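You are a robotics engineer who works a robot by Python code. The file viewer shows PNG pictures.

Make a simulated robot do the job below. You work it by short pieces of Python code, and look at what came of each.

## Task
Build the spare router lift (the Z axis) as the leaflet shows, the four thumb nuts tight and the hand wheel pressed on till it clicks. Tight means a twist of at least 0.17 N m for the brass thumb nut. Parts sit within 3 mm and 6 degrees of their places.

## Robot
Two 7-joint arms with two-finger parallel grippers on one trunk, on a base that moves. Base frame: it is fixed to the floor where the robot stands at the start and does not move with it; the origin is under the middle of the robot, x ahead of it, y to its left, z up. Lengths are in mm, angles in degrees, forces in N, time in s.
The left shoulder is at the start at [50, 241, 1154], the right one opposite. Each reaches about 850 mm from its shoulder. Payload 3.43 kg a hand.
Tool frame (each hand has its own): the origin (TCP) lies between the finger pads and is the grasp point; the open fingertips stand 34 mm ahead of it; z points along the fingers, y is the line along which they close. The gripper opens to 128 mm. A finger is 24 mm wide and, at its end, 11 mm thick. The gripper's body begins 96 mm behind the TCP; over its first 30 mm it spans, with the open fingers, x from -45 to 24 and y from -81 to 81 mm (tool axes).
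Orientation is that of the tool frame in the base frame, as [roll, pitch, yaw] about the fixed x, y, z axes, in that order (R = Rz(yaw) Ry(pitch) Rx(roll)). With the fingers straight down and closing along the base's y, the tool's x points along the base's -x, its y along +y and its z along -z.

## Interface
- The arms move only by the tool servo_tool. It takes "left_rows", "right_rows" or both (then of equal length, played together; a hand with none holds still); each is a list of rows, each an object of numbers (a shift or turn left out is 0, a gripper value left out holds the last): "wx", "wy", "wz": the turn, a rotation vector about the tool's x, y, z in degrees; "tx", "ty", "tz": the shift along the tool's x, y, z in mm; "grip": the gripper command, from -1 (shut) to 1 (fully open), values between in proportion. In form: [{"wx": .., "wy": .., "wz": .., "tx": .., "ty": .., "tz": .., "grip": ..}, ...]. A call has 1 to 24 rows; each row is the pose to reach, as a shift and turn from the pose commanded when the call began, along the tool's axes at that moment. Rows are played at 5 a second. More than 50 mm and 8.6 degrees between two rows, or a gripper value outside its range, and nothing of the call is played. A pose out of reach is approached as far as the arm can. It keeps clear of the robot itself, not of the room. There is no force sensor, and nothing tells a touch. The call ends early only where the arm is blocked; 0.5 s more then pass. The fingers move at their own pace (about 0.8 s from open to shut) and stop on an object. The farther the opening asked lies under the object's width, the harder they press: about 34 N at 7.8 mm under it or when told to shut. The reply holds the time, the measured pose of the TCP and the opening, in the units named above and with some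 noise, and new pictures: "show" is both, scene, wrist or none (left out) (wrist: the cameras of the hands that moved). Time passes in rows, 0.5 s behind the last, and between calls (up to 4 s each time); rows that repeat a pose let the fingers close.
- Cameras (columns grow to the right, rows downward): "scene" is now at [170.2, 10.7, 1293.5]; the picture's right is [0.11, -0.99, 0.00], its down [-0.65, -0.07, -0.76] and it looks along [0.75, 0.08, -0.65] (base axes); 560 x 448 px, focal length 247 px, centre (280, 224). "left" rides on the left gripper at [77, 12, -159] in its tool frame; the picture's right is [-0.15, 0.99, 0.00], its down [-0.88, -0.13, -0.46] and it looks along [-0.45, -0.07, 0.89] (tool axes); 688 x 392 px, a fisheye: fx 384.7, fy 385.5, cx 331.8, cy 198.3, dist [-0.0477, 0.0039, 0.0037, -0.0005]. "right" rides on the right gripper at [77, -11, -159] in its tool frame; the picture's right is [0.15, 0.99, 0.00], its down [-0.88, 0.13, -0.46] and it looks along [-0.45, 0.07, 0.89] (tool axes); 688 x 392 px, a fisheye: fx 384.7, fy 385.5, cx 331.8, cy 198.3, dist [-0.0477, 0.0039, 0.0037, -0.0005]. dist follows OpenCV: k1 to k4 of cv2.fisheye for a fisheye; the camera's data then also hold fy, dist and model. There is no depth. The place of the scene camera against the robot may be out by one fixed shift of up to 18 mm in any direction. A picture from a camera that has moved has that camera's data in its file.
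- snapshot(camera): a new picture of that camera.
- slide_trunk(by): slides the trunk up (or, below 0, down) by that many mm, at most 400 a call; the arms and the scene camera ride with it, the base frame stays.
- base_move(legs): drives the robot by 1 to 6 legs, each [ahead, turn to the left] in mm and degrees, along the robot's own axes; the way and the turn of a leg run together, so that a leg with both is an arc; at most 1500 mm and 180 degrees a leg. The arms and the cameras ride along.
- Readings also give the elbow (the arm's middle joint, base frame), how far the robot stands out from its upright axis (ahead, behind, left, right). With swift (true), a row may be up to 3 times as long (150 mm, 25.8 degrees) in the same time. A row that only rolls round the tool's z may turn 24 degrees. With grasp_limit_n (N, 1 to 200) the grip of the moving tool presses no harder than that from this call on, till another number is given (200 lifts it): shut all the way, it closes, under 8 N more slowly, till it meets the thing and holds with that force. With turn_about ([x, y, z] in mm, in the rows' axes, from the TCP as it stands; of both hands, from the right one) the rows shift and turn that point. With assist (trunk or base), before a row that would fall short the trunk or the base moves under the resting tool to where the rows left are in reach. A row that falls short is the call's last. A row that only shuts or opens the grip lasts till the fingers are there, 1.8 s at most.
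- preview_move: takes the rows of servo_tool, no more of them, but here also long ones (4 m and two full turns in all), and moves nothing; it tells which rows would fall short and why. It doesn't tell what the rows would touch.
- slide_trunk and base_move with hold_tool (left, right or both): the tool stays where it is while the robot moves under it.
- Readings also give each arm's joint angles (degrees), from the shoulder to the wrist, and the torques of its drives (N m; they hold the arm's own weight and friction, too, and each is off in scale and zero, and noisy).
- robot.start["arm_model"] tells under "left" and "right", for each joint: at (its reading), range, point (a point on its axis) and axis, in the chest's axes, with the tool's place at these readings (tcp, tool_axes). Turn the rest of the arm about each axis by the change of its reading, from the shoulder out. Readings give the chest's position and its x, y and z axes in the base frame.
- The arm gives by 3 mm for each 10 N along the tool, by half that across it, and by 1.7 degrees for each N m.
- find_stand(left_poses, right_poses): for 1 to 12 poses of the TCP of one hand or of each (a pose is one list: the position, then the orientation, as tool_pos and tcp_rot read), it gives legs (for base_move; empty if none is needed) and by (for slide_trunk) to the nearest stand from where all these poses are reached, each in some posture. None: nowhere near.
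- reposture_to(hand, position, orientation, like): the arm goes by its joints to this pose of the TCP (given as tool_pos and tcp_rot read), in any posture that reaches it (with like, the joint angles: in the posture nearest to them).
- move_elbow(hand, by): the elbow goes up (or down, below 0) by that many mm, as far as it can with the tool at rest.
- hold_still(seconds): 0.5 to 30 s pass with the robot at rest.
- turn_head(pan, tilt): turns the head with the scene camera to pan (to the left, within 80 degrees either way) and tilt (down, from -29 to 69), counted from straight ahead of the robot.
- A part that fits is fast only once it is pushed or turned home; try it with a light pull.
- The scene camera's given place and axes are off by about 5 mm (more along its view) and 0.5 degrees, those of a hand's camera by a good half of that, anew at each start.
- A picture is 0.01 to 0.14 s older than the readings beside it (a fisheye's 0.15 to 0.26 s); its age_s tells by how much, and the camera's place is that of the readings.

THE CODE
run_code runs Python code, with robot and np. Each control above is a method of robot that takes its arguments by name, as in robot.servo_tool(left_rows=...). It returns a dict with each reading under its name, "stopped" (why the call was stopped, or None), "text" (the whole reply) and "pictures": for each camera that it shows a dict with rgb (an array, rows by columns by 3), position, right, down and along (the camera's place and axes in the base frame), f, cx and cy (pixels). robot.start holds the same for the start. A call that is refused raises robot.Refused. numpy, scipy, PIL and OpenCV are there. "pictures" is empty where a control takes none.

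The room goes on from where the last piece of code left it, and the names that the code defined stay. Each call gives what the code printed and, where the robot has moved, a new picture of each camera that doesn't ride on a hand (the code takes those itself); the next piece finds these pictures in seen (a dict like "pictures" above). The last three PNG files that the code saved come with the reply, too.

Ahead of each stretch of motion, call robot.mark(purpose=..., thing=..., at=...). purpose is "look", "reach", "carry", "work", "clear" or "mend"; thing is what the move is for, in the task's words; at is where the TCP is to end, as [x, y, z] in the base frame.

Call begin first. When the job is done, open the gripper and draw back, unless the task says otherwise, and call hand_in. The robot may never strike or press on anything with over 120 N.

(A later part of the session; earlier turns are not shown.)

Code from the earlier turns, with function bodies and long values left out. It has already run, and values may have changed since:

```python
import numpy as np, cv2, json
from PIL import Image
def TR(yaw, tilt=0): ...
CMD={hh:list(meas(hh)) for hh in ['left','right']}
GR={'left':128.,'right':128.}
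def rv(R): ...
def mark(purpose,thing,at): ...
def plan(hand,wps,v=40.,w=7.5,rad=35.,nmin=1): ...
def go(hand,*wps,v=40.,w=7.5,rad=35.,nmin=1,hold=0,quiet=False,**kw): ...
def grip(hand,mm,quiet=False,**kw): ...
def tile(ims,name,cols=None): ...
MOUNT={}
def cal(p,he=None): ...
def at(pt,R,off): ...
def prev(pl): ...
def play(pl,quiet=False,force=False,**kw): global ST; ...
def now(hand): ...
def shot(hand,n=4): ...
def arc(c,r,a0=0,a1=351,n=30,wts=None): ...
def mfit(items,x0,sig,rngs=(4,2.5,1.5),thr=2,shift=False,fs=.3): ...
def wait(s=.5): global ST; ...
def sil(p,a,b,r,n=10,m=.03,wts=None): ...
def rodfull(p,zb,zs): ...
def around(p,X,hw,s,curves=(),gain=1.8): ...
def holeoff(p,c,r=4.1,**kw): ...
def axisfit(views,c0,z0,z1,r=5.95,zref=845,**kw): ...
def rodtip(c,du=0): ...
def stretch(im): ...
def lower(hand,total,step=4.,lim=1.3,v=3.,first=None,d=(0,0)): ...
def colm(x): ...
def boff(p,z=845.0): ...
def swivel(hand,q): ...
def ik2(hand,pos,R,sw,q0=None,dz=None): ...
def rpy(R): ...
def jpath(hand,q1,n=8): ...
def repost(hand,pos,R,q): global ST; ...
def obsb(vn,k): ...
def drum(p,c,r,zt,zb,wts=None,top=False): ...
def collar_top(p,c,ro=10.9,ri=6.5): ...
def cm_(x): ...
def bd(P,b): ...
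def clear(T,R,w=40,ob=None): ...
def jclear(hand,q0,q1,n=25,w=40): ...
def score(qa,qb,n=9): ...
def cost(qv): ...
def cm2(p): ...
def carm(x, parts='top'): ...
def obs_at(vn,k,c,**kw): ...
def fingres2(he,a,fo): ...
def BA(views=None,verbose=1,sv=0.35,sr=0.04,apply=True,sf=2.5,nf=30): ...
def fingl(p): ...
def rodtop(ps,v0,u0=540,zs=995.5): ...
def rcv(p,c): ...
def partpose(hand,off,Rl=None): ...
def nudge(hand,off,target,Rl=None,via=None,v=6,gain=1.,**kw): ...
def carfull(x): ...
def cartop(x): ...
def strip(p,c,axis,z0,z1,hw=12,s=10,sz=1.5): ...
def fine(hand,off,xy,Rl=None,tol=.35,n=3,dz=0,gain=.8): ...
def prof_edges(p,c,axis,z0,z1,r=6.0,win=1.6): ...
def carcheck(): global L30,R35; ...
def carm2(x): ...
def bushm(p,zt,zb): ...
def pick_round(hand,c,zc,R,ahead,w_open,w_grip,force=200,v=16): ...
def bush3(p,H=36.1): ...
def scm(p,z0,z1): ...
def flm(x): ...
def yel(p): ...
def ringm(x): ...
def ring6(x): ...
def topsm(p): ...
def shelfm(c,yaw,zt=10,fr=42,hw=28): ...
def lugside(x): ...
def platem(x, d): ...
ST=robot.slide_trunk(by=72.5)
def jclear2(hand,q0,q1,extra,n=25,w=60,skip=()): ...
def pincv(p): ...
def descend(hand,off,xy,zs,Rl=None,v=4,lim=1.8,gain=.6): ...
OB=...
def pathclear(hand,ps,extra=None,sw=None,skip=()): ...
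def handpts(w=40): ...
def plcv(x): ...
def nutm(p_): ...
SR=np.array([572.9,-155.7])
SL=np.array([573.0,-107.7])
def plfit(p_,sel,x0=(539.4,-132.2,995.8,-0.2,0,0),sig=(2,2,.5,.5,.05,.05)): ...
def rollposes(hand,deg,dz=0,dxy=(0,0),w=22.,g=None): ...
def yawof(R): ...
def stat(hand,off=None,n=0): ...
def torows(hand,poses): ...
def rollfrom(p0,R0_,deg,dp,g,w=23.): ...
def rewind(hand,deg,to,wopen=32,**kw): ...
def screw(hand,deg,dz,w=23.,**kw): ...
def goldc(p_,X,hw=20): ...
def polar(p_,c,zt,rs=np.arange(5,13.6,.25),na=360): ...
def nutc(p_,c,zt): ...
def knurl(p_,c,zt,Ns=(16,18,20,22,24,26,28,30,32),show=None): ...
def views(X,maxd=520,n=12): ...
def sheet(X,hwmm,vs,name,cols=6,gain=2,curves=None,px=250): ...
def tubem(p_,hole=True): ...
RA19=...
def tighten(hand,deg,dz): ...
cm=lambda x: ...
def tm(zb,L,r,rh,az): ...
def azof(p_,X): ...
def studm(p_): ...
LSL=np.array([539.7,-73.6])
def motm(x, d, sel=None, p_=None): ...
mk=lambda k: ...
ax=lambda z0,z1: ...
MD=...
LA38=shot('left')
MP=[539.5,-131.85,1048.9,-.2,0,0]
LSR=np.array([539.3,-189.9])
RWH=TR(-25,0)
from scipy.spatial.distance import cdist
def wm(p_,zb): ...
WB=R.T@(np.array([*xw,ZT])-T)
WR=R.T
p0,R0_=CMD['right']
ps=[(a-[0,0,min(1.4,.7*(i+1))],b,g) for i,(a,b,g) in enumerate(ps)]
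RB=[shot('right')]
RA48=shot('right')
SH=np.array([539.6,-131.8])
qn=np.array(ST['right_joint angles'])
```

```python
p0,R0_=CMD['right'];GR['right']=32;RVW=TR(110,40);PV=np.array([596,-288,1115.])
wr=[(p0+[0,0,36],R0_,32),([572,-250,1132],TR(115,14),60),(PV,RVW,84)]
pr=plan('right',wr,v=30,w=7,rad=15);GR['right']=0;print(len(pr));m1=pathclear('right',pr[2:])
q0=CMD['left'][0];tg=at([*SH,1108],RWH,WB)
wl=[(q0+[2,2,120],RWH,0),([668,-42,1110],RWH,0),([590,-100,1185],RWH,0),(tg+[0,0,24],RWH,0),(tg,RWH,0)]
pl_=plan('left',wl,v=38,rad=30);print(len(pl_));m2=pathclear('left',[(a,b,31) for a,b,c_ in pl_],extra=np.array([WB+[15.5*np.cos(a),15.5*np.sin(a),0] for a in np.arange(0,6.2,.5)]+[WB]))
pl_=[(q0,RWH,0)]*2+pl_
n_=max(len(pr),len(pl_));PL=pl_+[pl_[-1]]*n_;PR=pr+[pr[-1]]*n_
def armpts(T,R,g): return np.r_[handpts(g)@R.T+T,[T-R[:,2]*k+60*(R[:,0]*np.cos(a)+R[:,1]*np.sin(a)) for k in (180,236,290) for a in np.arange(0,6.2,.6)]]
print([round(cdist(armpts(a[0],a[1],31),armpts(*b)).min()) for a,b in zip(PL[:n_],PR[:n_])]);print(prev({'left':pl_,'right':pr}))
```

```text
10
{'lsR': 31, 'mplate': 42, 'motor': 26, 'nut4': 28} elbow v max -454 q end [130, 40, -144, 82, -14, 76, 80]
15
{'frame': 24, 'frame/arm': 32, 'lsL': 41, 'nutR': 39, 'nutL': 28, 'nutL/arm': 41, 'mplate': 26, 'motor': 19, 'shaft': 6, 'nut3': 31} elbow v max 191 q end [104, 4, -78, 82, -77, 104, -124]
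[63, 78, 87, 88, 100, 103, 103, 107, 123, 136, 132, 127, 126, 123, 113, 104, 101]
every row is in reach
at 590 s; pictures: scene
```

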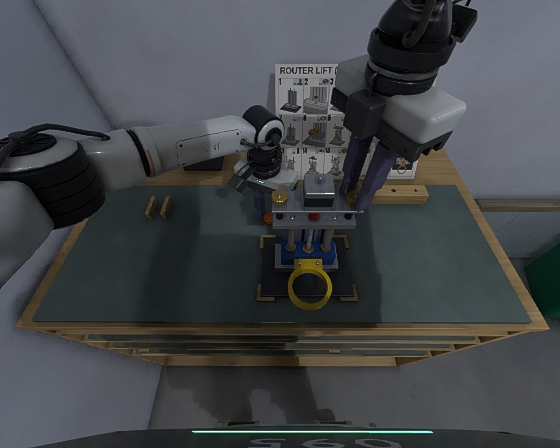

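```python
mark('clear','fourth thumb nut',p0+[0,0,36])
grip('right',32,quiet=True,grasp_limit_n=200)
mark('carry','orange hand wheel',at([*SH,1095],RWH,WB))
play({'left':pl_,'right':pr});wait()
LA49=shot('left');RA49=shot('right')
T,R=now('left');wb=T+R@WB;print('wheel bottom',wb,rv(R@WR))
xw,sd,r=mfit([(LA49,wm(LA49,wb[2]))],wb[:2],[2,2]);print('wheel',xw,sd,r)
Image.fromarray(np.clip(RA49['rgb']*1.4,0,255).astype(np.uint8)[::-1,::-1]).resize((1376,784),Image.LANCZOS).save('b.png')
cv_=drum(RA49,wb[:2],15.5,wb[2]+17.4,wb[2])+sil(RA49,[*SH,1088],[*SH,1101],3)
tile([around(LA49,[*SH,1095],110,4,motm(MP,MD,None,LA49)+wm(LA49,wb[2])(xw),gain=1.5),around(RA49,[*SH,1100],55,8,cv_,gain=1.6)],'a.png')
```

```text
left t595.8 pos [ 540.18 -132.76 1149.56] err [ 0.73 -0.5   0.76] rot [-0.1   0.11 -0.02] w 29.5 q [111, 4, -87, 81, -70, 97, -126] elb [466, 152, 1341]
right t595.8 pos [ 595.45 -288.17 1115.51] err [-0.55 -0.17  0.51] rot [ 0.07 -0.01  0.13] w 83.8 q [116, 49, -118, 82, -32, 81, 93] elb [375, -551, 1316]
wheel bottom [ 540.26 -132.38 1108.66] [0.04 0.03 0.06]
wheel [ 540.21 -132.24] [0.11 0.16] 0.27
at 596 s; pictures: scene, b.png, a.png
```

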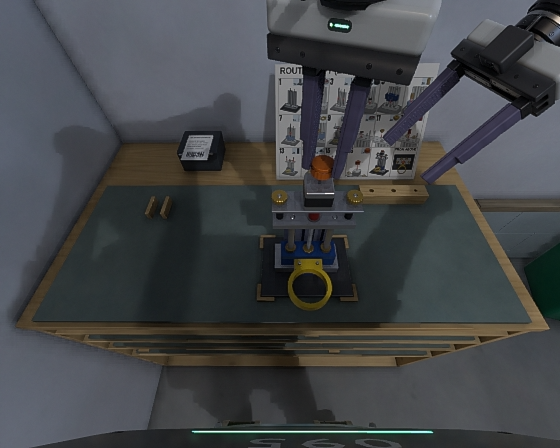

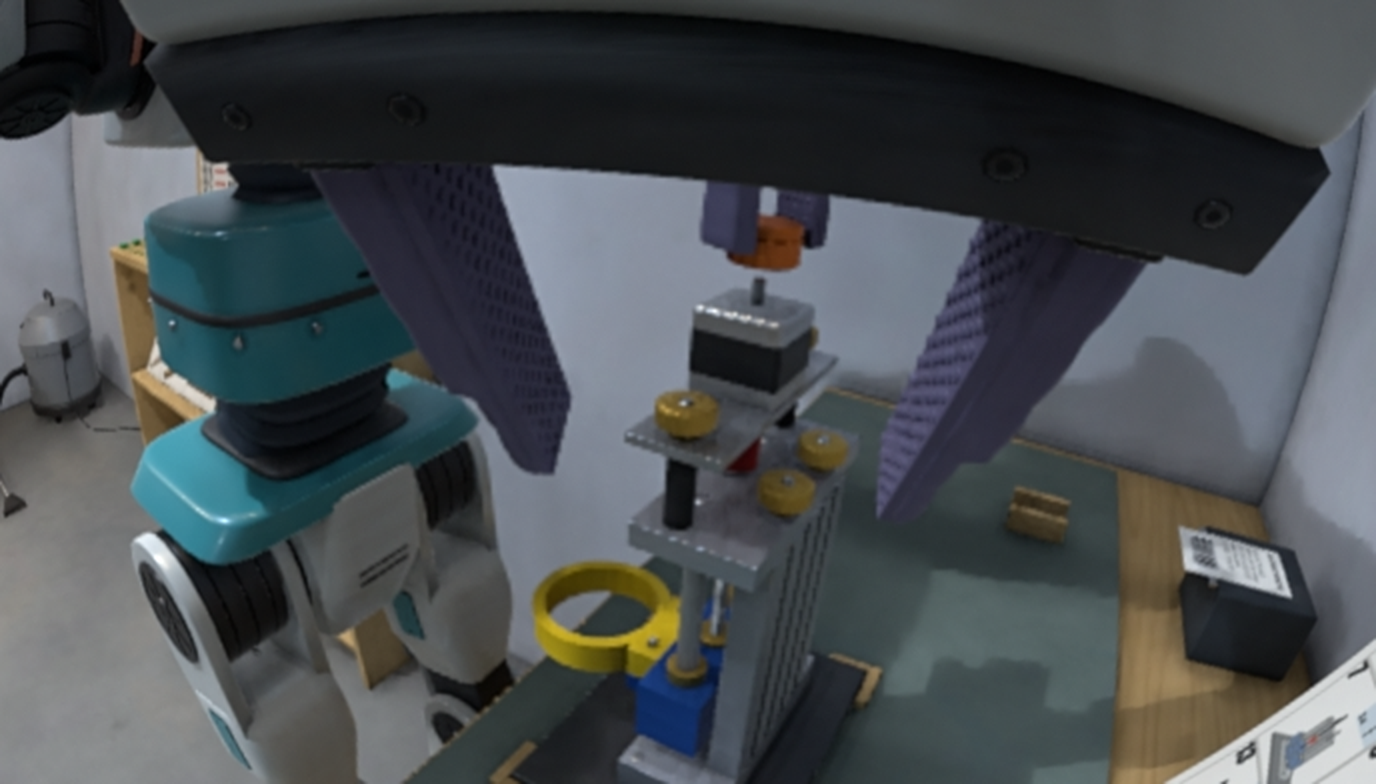

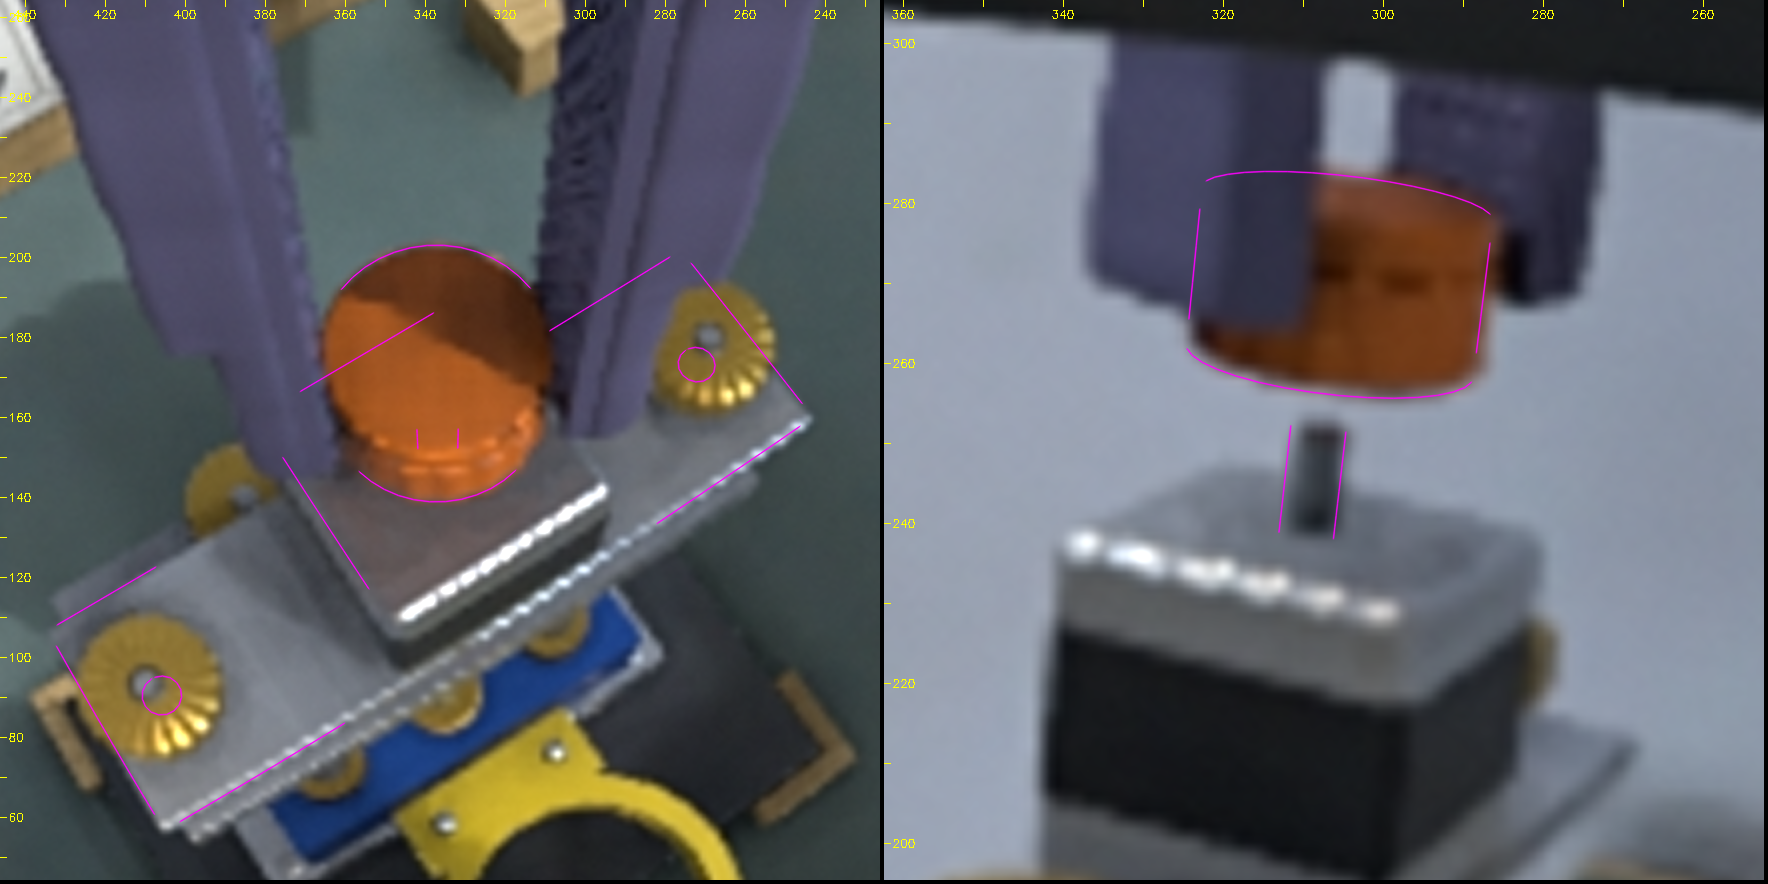

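```python
a_=nutc(LA49,LSL,1062.9);b_=nutc(LA49,LSR,1062.9);print(a_,b_,'mid',(a_[:2]+b_[:2])/2)
x,sd,r=mfit([(LA49,lambda x:motm(x,MD,('nR','nL','fL')))],MP,[2,2,.05,.1,.05,.05],rngs=(2,1.5));print(x,sd,r)
d=np.r_[SH,1100]-cal(RA49)['position'];lat=np.array([d[1],-d[0],0]);lat/=np.linalg.norm(lat);print('lateral',lat)
def sidefit(p_,wb):
    s,sd,r=mfit([(p_,lambda x:sil(p_,np.r_[SH,1090]+x[0]*lat,np.r_[SH,1099]+x[0]*lat,x[1],8))],[0,2.6],[2,.5],rngs=(2,1.5))
    az=azof(p_,wb)
    m=lambda x:sil(p_,wb+x[0]*lat+[0,0,x[1]+.5],wb+x[0]*lat+[0,0,x[1]+4],x[2],4)+[arc(wb+x[0]*lat+[0,0,x[1]],x[2],az-70,az+70,20)]
    w_,sd,r=mfit([(p_,m)],[0,0,15.4],[2,3,.5],rngs=(3,2,1.5));return s,w_,m(w_)
s,w_,cv_=sidefit(RA49,wb);print('shaft',s,'wheel',w_,'wheel-shaft lateral',(wb[:2]-SH)@lat[:2]+w_[0]-s[0])
tile([around(RA49,[*SH,1100],35,12,cv_+sil(RA49,np.r_[SH,1090]+s[0]*lat,np.r_[SH,1099]+s[0]*lat,s[1],8),gain=1.6)],'a.png')
```

```text
[538.91 -73.25  12.14   1.84] [ 537.93 -189.38   11.88    2.06] mid [ 538.42 -131.32]
[ 538.99 -131.85 1048.9    -0.46   -0.      0.  ] [0.11 2.5  0.06 0.11 0.06 0.06] 0.13
lateral [0.93 0.37 0.  ]
shaft [0.5  2.65] wheel [ 0.48  0.6  15.74] wheel-shaft lateral 0.3747565054344376
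at 596 s; pictures: a.png
```

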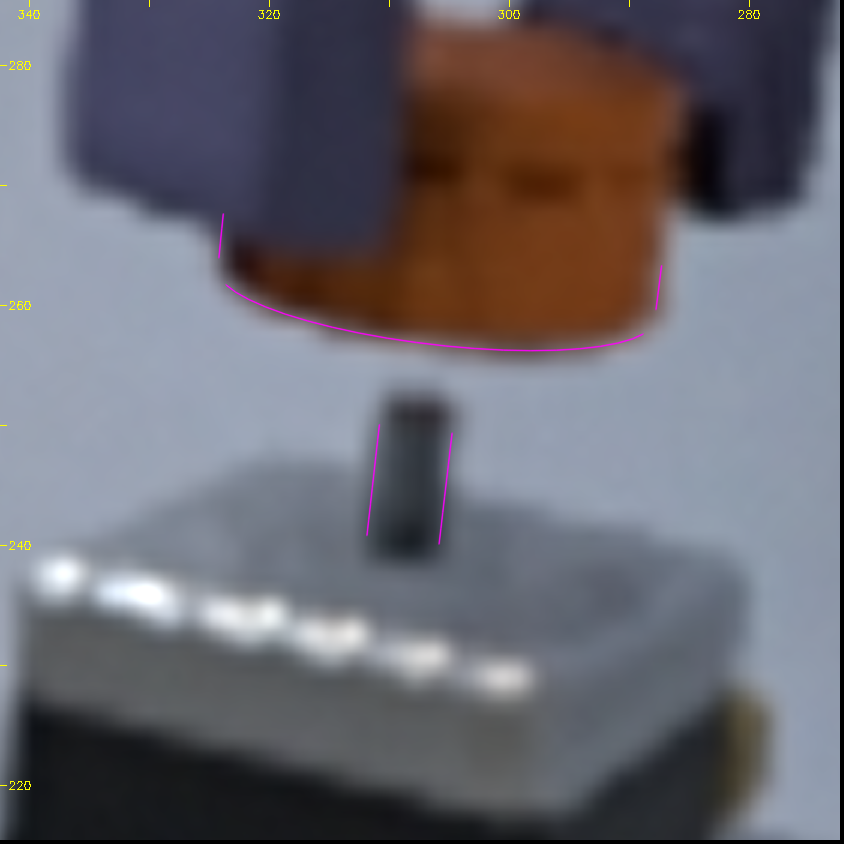

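```python
ok=descend('left',WB,(539.3,-131.5),[1103,1099,1095.5,1092.5],lim=1.6,gain=.5);print(ok)
def wstate(show=True):
    global LW,RW_
    wait();LW=shot('left');RW_=shot('right');T,R=now('left');wb=T+R@WB
    az=azof(RW_,wb)
    m=lambda x:[arc(wb+x[0]*lat+[0,0,x[1]],15.7,az-70,az+70,20)]+sil(RW_,wb+x[0]*lat+[0,0,x[1]+.5],wb+x[0]*lat+[0,0,x[1]+4],15.7,4)
    w_,sd,r=mfit([(RW_,m)],[.5,.6],[1,3],rngs=(2.5,1.5))
    print('by hand',wb,'lag',T-CMD['left'][0],'side view z',round(wb[2]+w_[1]-.6,2),'w',ST['left_gripper_width'],'tq',ST['left_joint torques'])
    if show: tile([around(LW,wb+[0,0,10],60,6,wm(LW,wb[2])(wb[:2]),gain=1.5),around(RW_,[*SH,1095],36,10,m(w_),gain=1.6)],'a.png')
    return wb[2]+w_[1]-.6
wstate()
```

```text
to 1103 part [ 539.73 -131.77 1102.79] rot None err [ 0.61 -0.36  0.45]
to 1099 part [ 539.93 -130.88 1098.67] rot None err [1.04 0.6  0.12]
to 1095.5 part [ 539.44 -131.4  1095.69] rot None err [0.78 0.36 0.3 ]
to 1092.5 part [ 539.28 -132.17 1092.14] rot None err [ 0.6  -0.5  -0.06]
True
by hand [ 539.29 -132.2  1092.11] lag [ 0.6  -0.53 -0.09] side view z 1092.16 w 29.5 tq [11.57, 1.06, 6.13, 0.0, 0.82, -0.39, 0.16]
at 600 s; pictures: scene, a.png
```

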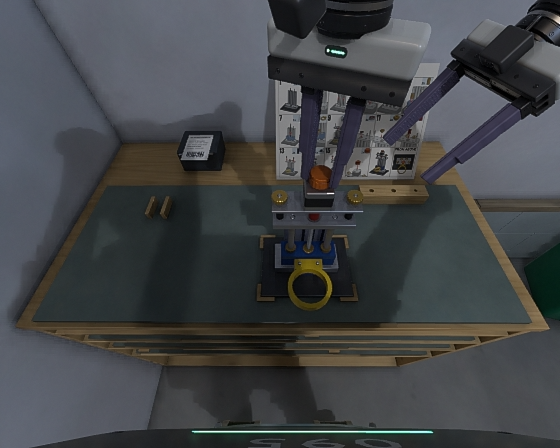

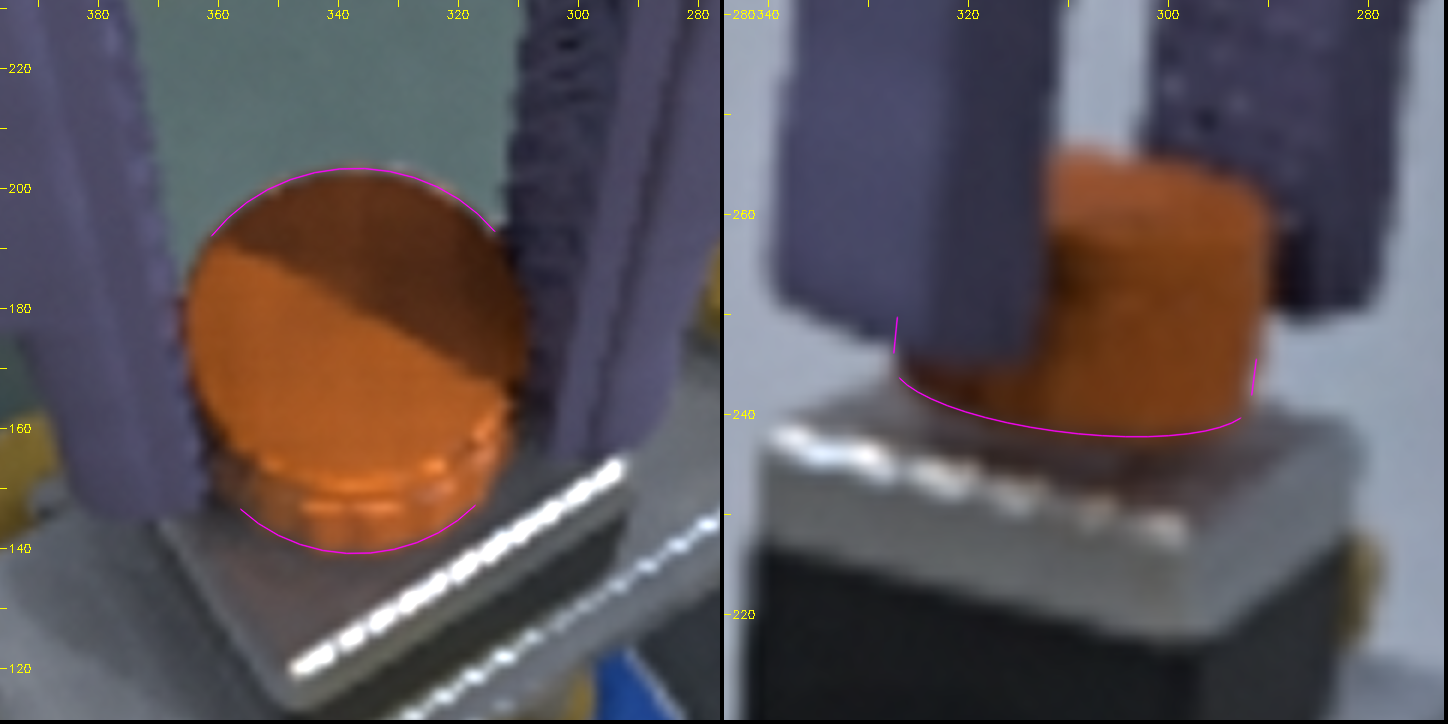

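```python
mark('work','orange hand wheel',at([*SH,1089],RWH,WB))
for s in (4,3,3):
    go('left',(CMD['left'][0]+[0,0.1,-s],),v=3,quiet=True);z=wstate()
```

```text
by hand [ 539.16 -131.79 1090.7 ] lag [ 0.33 -0.06  2.5 ] side view z 1090.55 w 29.5 tq [9.5, 0.52, 4.41, 1.09, 1.35, 0.0, 0.14]
by hand [ 539.46 -131.92 1090.01] lag [ 0.67 -0.31  4.81] side view z 1090.74 w 29.5 tq [7.97, 0.49, 3.56, 1.2, 0.88, -0.28, 0.09]
by hand [ 540.11 -131.83 1089.08] lag [ 1.27 -0.31  6.89] side view z 1087.35 w 29.5 tq [6.56, -0.01, 2.11, 1.12, 0.95, -0.31, 0.08]
at 604 s; pictures: scene, a.png
```

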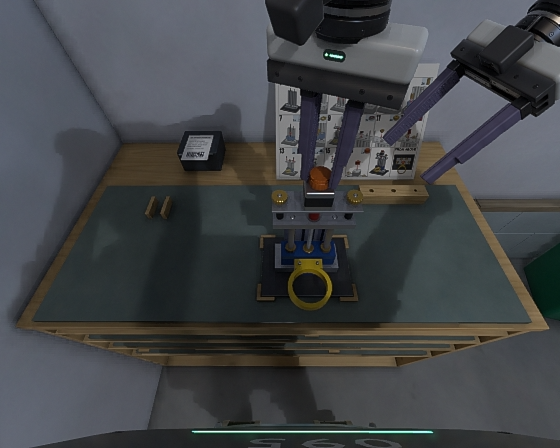

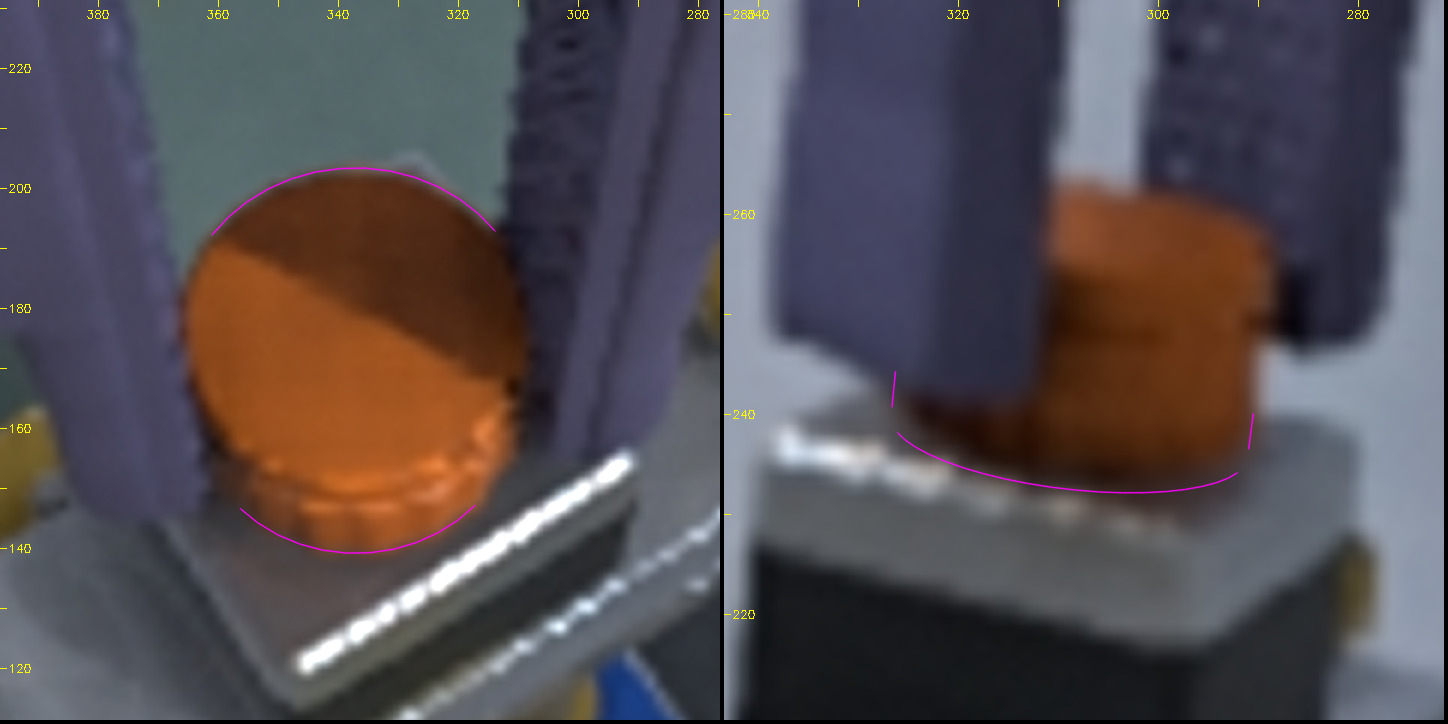

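```python
def wtop(p_):
    wb=np.array([*SH,1089.]);az=azof(p_,wb)
    m=lambda x:[arc(wb+.6*lat+[0,0,x[0]+17.4],15.7,az+150,az+205,14)]
    return m
hist=[]
def wrec():
    T,R=now('left');wb=T+R@WB;o=[]
    for a0,a1 in ((120,190),):
        az=azof(RW_,wb);w_,sd,r=mfit([(RW_,lambda x:[arc(np.r_[SH,0]+.6*lat+[0,0,x[0]+17.4],15.7,az+a0,az+a1,16,wts=None)])],[wb[2]+.5],[3],rngs=(2,1.5));o.append(round(w_[0],2))
    hist.append((round(wb[2],2),round(T[2]-CMD['left'][0][2],2),o,RW_));print(hist[-1][:3])
wrec()
for s in (3,3):
    go('left',(CMD['left'][0]+[-0.3,0.0,-s],),v=3,quiet=True);z=wstate();wrec()
tile([around(h[3],[*SH,1095],30,8,gain=1.8) for h in hist],'b.png')
```

```text
(np.float64(1089.08), np.float64(6.89), [np.float64(1089.27)])
by hand [ 540.64 -131.69 1088.99] lag [ 1.93 -0.12  9.79] side view z 1087.31 w 29.5 tq [3.98, -0.92, 0.43, 2.47, 1.41, -0.23, 0.01]
(np.float64(1088.99), np.float64(9.79), [np.float64(1089.25)])
by hand [ 540.83 -131.92 1088.92] lag [ 2.32 -0.25 12.72] side view z 1087.64 w 29.5 tq [2.17, -1.23, -0.55, 2.94, 1.42, -0.32, 0.07]
(np.float64(1088.92), np.float64(12.72), [np.float64(1089.05)])
at 606 s; pictures: scene, a.png, b.png
```

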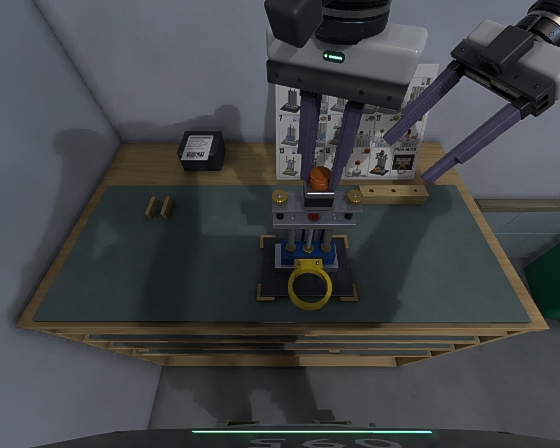

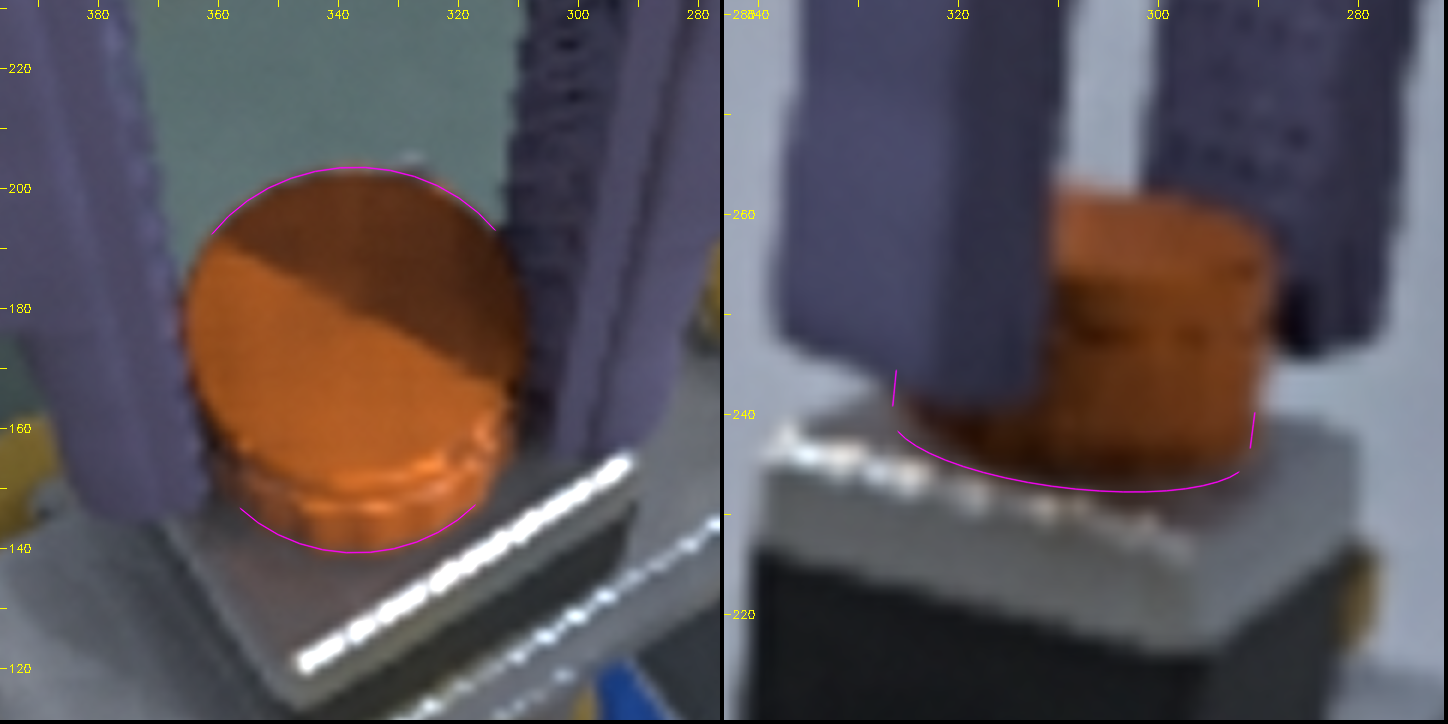

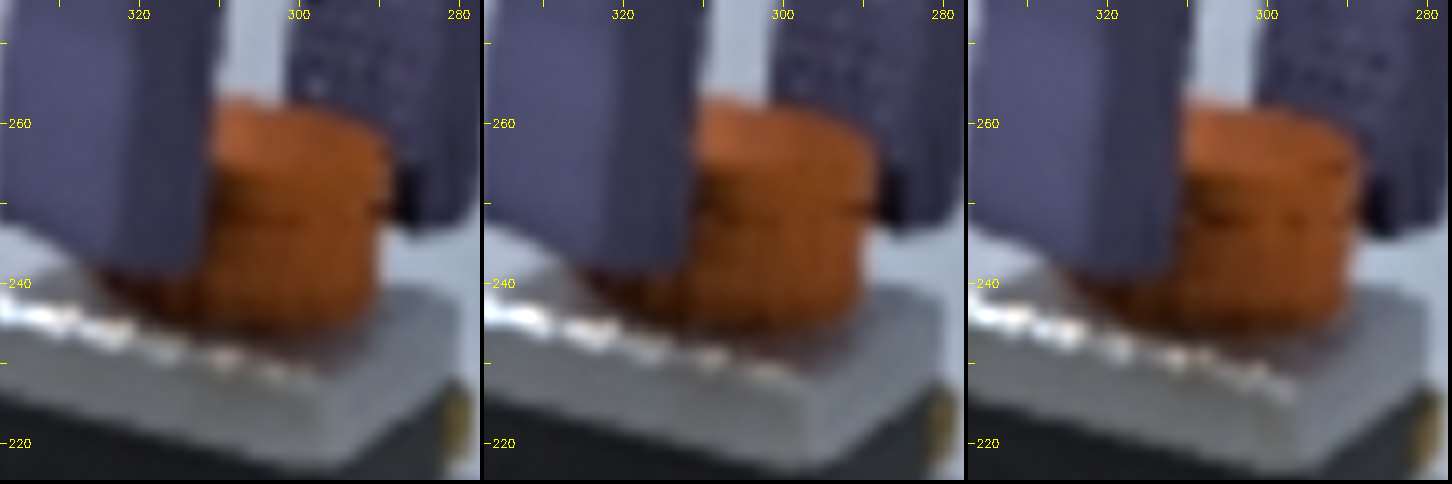

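```python
p0=CMD['left'][0]
go('left',(p0+[0.6,0,12.7+2.4],),v=5,quiet=True);z=wstate();wrec()
```

```text
by hand [ 539.46 -131.16 1089.09] lag [ 0.72  0.29 -2.21] side view z 1087.29 w 29.5 tq [13.97, 2.13, 6.94, -0.63, 0.84, 0.58, 0.13]
(np.float64(1089.09), np.float64(-2.21), [np.float64(1089.78)])
at 608 s; pictures: scene, a.png
```

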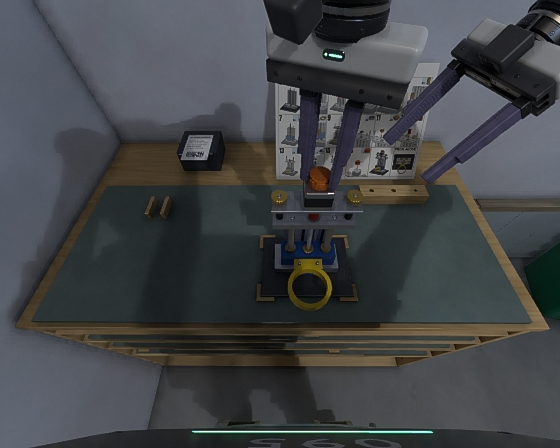

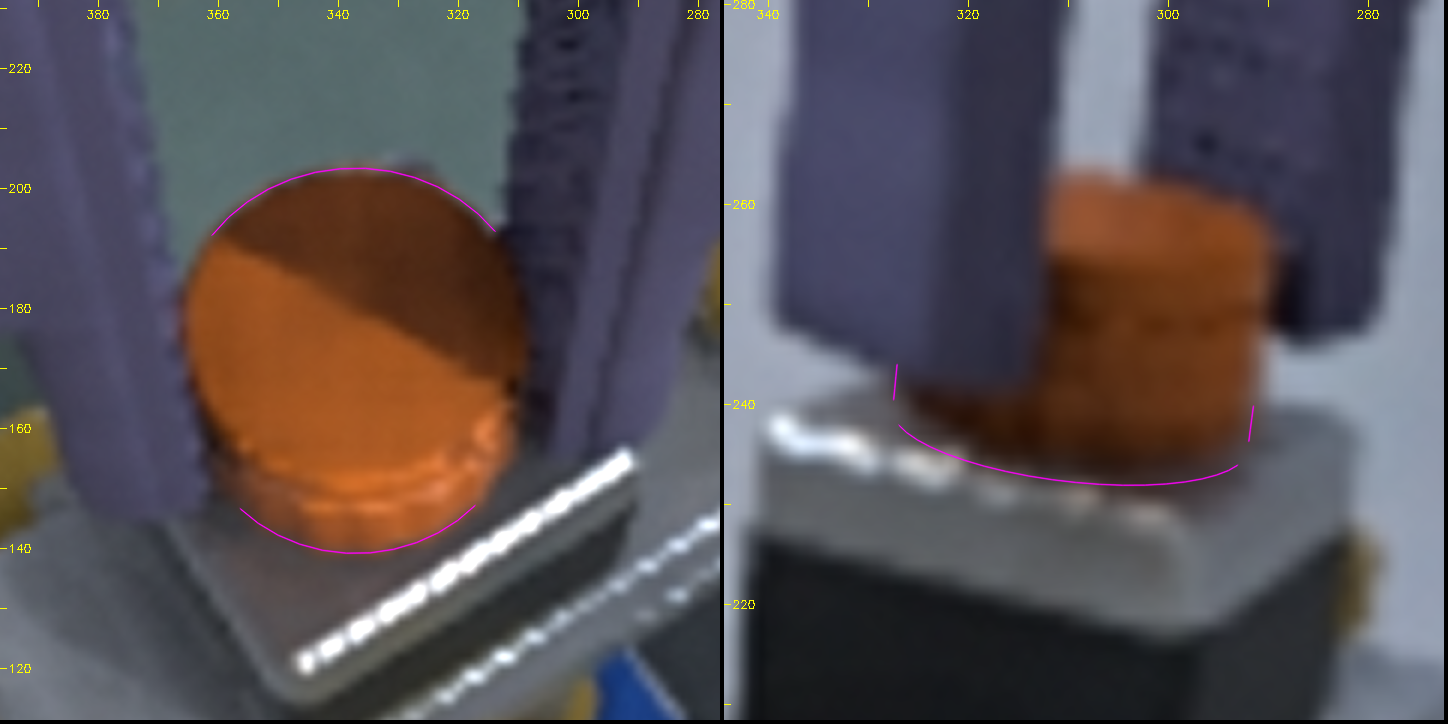

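```python
go('left',(CMD['left'][0]+[0,0,1.2],),v=3,quiet=True);z=wstate();wrec()
```

```text
by hand [ 539.74 -131.22 1089.27] lag [ 1.01  0.18 -3.23] side view z 1087.71 w 29.5 tq [14.11, 2.68, 7.68, -0.5, 0.82, 0.15, 0.05]
(np.float64(1089.27), np.float64(-3.23), [np.float64(1089.83)])
at 609 s; pictures: scene, a.png
```

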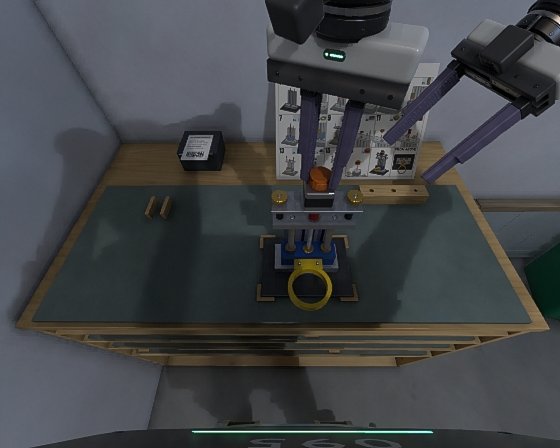

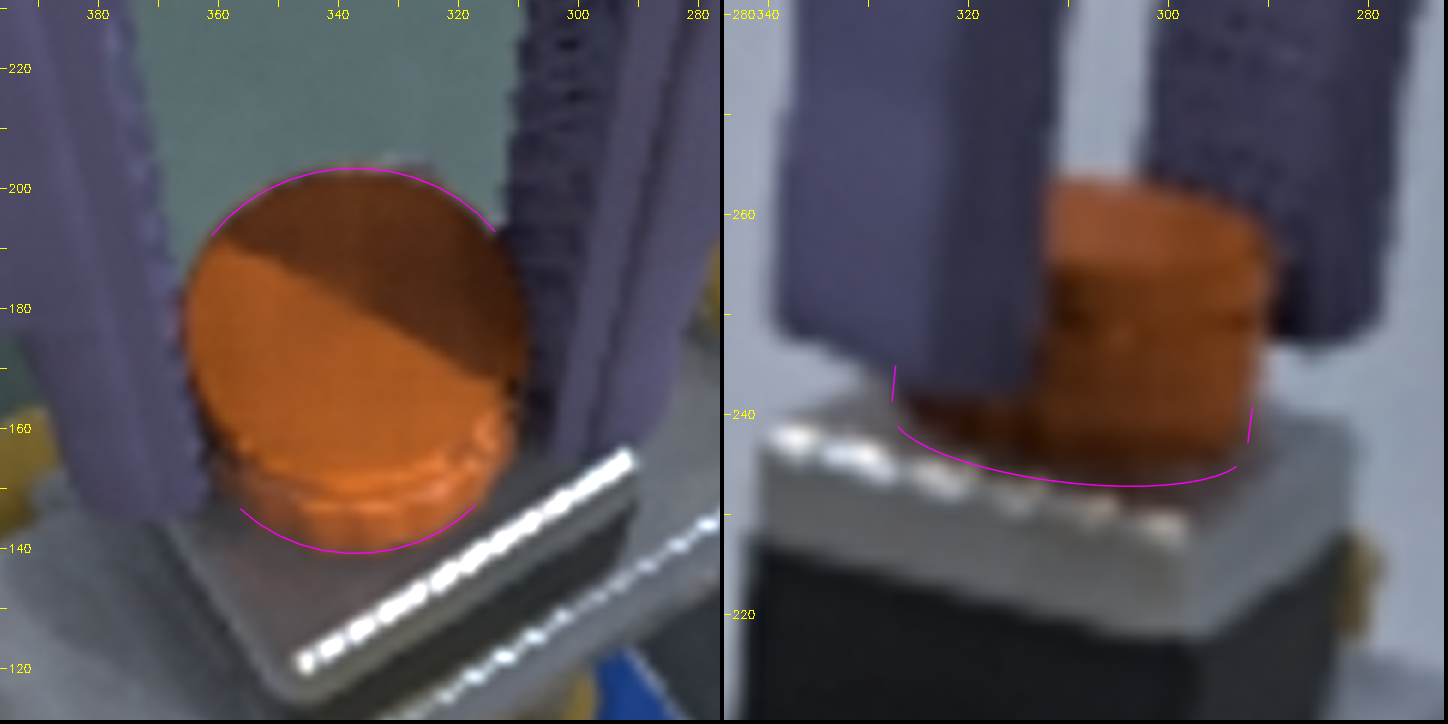

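```python
RF0=shot('right',8)
q0=CMD['left'][0]+[0.5,0,-3.2]
wl=[(q0+[0,0,40],RWH,56),([600,70,1165],TR(-12,0),70)]
CMs=CMD['left'][0].copy();CMD['left'][0]=q0;GR['left']=50;pl_=plan('left',wl,v=36,rad=15);CMD['left'][0]=CMs;GR['left']=0
pathclear('left',pl_[2:])
p0,R0_=CMD['right'];pr=plan('right',[(p0-R0_[:,2]*55+[0,0,-25],R0_,84)],v=14);pathclear('right',pr)
print(prev({'left':pl_,'right':pr}))
mark('clear','orange hand wheel',[600,70,1165])
play({'left':[(q0,RWH,0),(q0,RWH,50)]},quiet=True)
play({'left':pl_,'right':pr});wait()
SF=shot('scene',8);LF=shot('left',8);RF=shot('right',8)
Image.fromarray(np.clip(SF['rgb']*1.3,0,255).astype(np.uint8)).resize((1400,1120),Image.LANCZOS).save('a.png')
Image.fromarray(np.clip(LF['rgb']*1.4,0,255).astype(np.uint8)[::-1,::-1]).resize((1376,784),Image.LANCZOS).save('b.png')
Image.fromarray(np.clip(RF['rgb']*1.4,0,255).astype(np.uint8)[::-1,::-1]).resize((1376,784),Image.LANCZOS).save('c.png')
```

```text
{'shaft': 34} elbow v max 304 q end [117, 33, -97, 88, -68, 99, -136]
{} elbow v max -553 q end [117, 49, -119, 75, -31, 87, 89]
every row is in reach
left t612.2 pos [ 600.04   68.82 1164.55] err [ 0.04 -1.18 -0.45] rot [ 0.09 -0.06 -0.14] w 70.0 q [112, 33, -89, 88, -72, 103, -135] elb [427, 305, 1326]
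right t612.2 pos [ 607.89 -321.43 1132.81] err [-0.2  -0.21  0.68] rot [0.03 0.01 0.11] w 83.8 q [117, 49, -118, 74, -32, 88, 90] elb [373, -554, 1316]
at 613 s; pictures: scene, a.png, b.png, c.png
```

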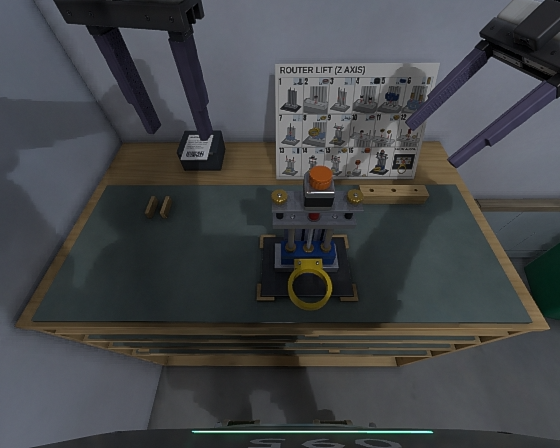

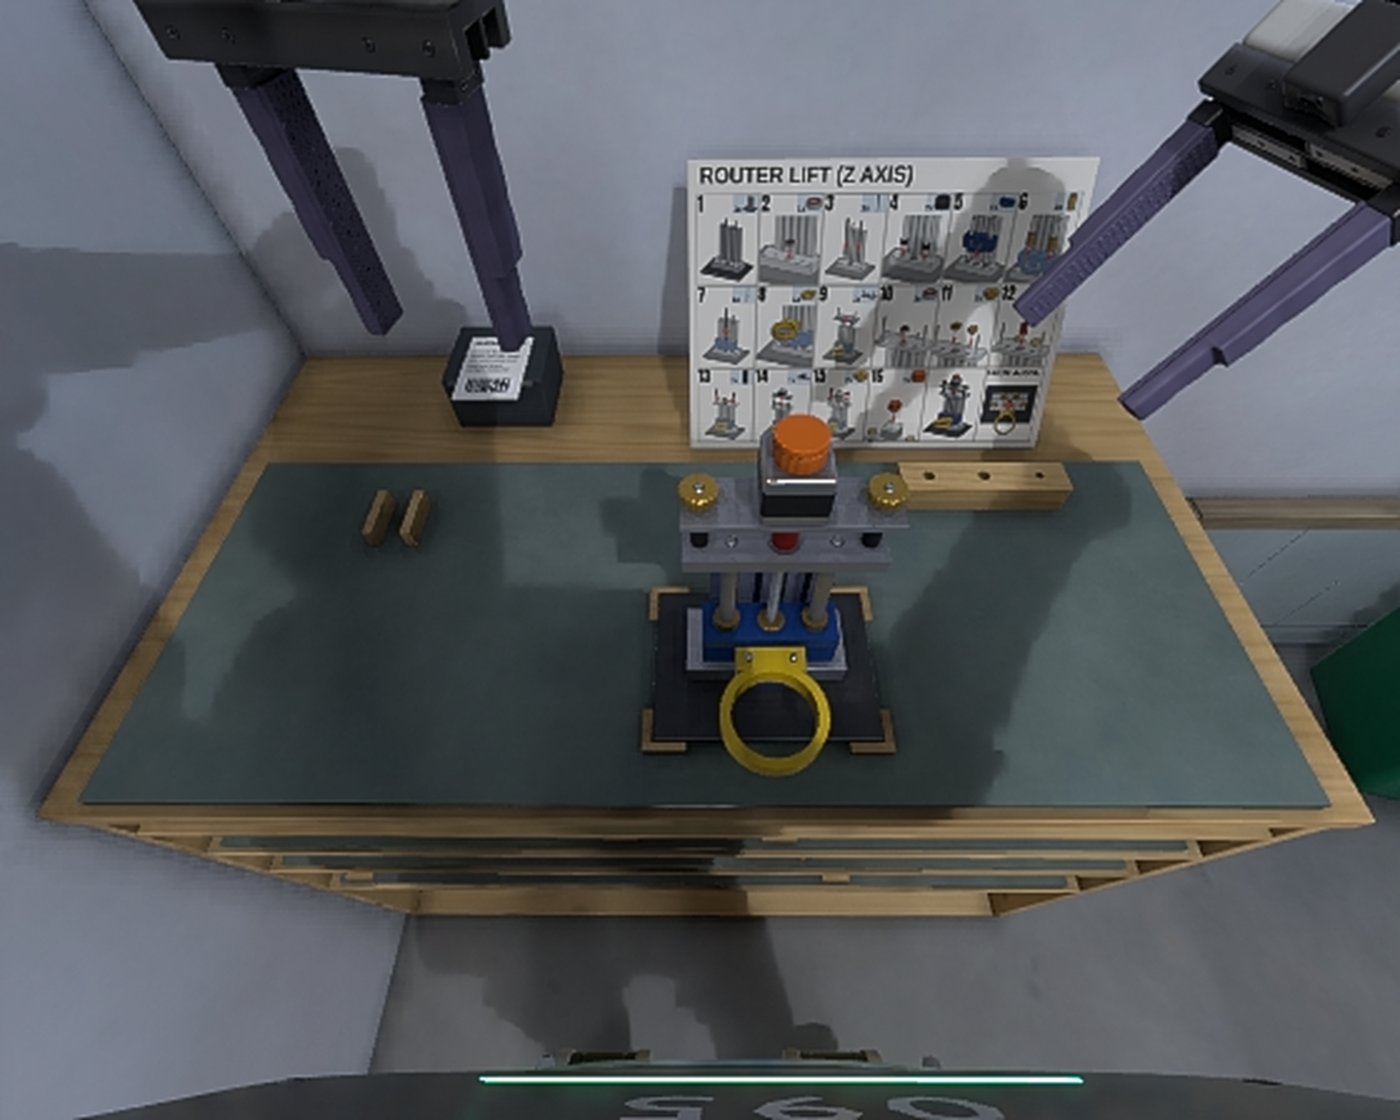

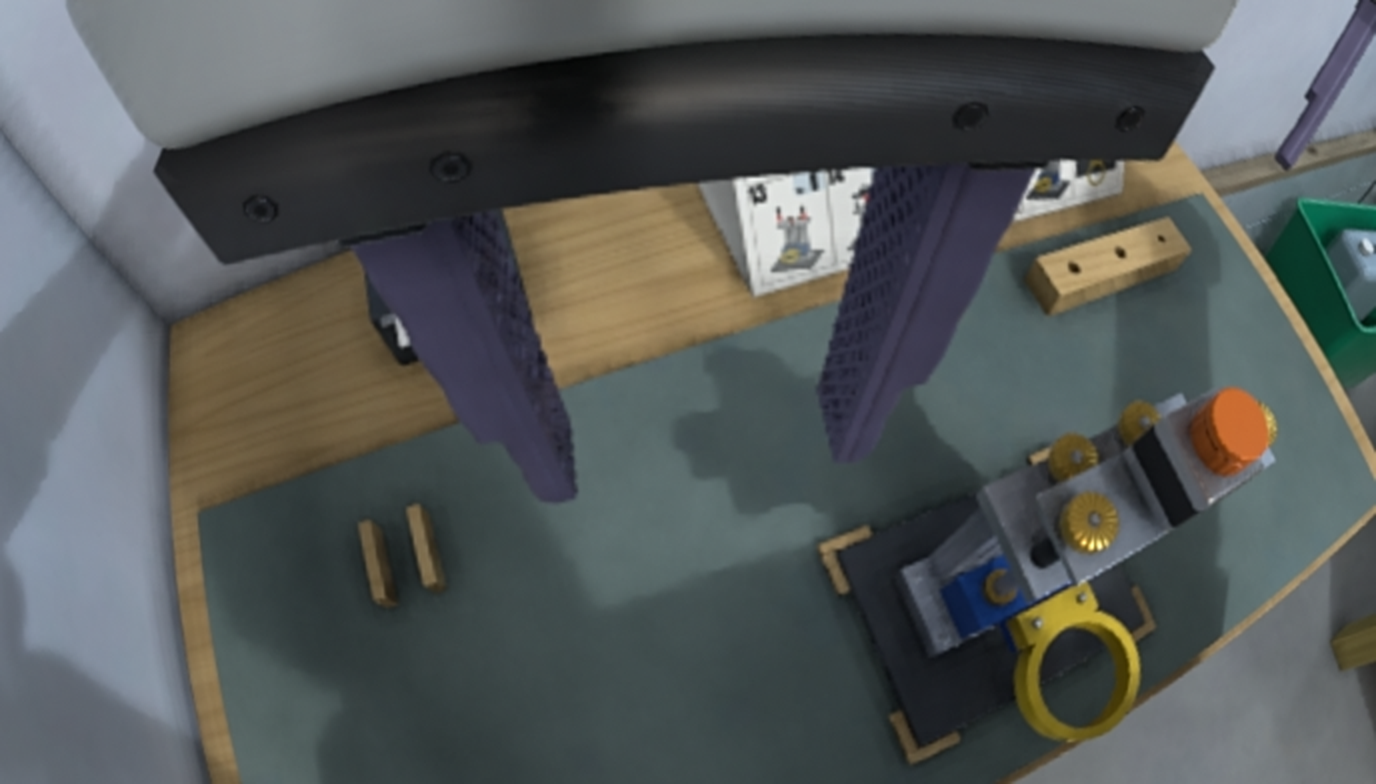

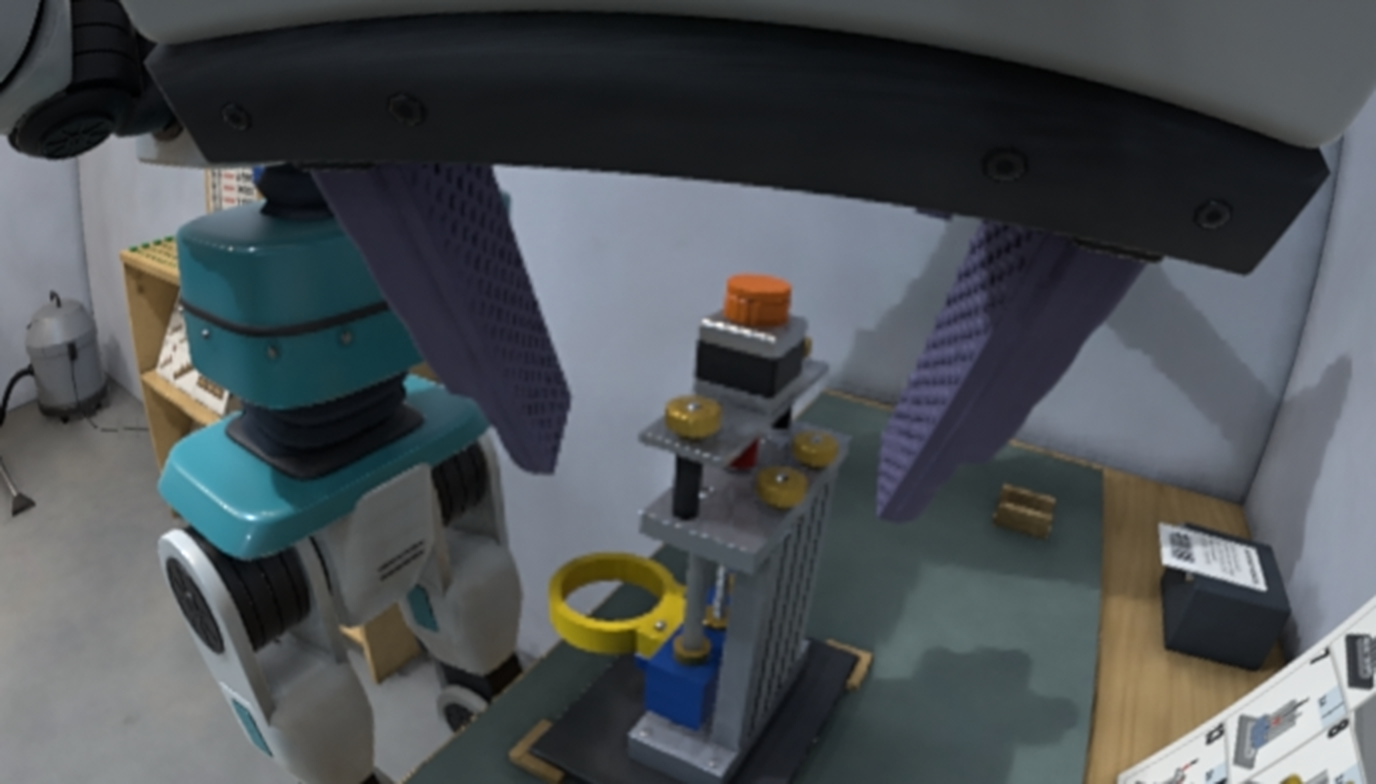

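```python
def dm(p_,r,h):
    return lambda x:drum(p_,x[:2],r,x[2],x[2]-h)
cv_=[]
for nm,c,zt,ps_,r_,h_ in (('nut R column',SR,1021.8,[RF,RA49,RA19],12.0,8.5),('nut L column',SL,1021.8,[RF,RA49,LA38],12.0,8.5),('nut R long',LSR,1062.9,[RF,RA49,SF],12.0,8.5),('nut L long',LSL,1062.9,[LF,LA49],12.0,8.5),('wheel',SH,1106.4,[RF,LF],15.5,17.4)):
    ps_=[p_ for p_ in ps_ if p_ is not SF]
    x,sd,r=mfit([(p_,dm(p_,r_,h_)) for p_ in ps_],[*c,zt],[.4,.4,3],shift=.3,rngs=(2.5,1.5));print(nm,'top',np.round(x,1),'seated would be',zt,sd.round(2))
    cv_+=dm(RF,r_,h_)([*c,zt])
tile([around(RF,[545,-132,1055],75,6,cv_,gain=1.6),around(RF0,[520,-140,880],75,6,gain=1.8)],'a.png')
tile([around(SF,[510,-132,880],55,8,gain=1.8),around(LF,[520,-120,880],75,6,gain=1.8)],'b.png')
```

```text
nut R column top [ 572.9 -155.4 1021.5] seated would be 1021.8 [0.22 0.22 0.65]
nut L column top [ 573.3 -107.8 1021.9] seated would be 1021.8 [0.2  0.22 0.31]
nut R long top [ 538.3 -189.5 1062.2] seated would be 1062.9 [0.61 0.99 0.61]
nut L long top [ 538.9  -73.3 1062.7] seated would be 1062.9 [0.19 0.21 0.47]
wheel top [ 539.3 -132.  1106.1] seated would be 1106.4 [0.23 0.29 0.21]
at 613 s; pictures: a.png, b.png
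```

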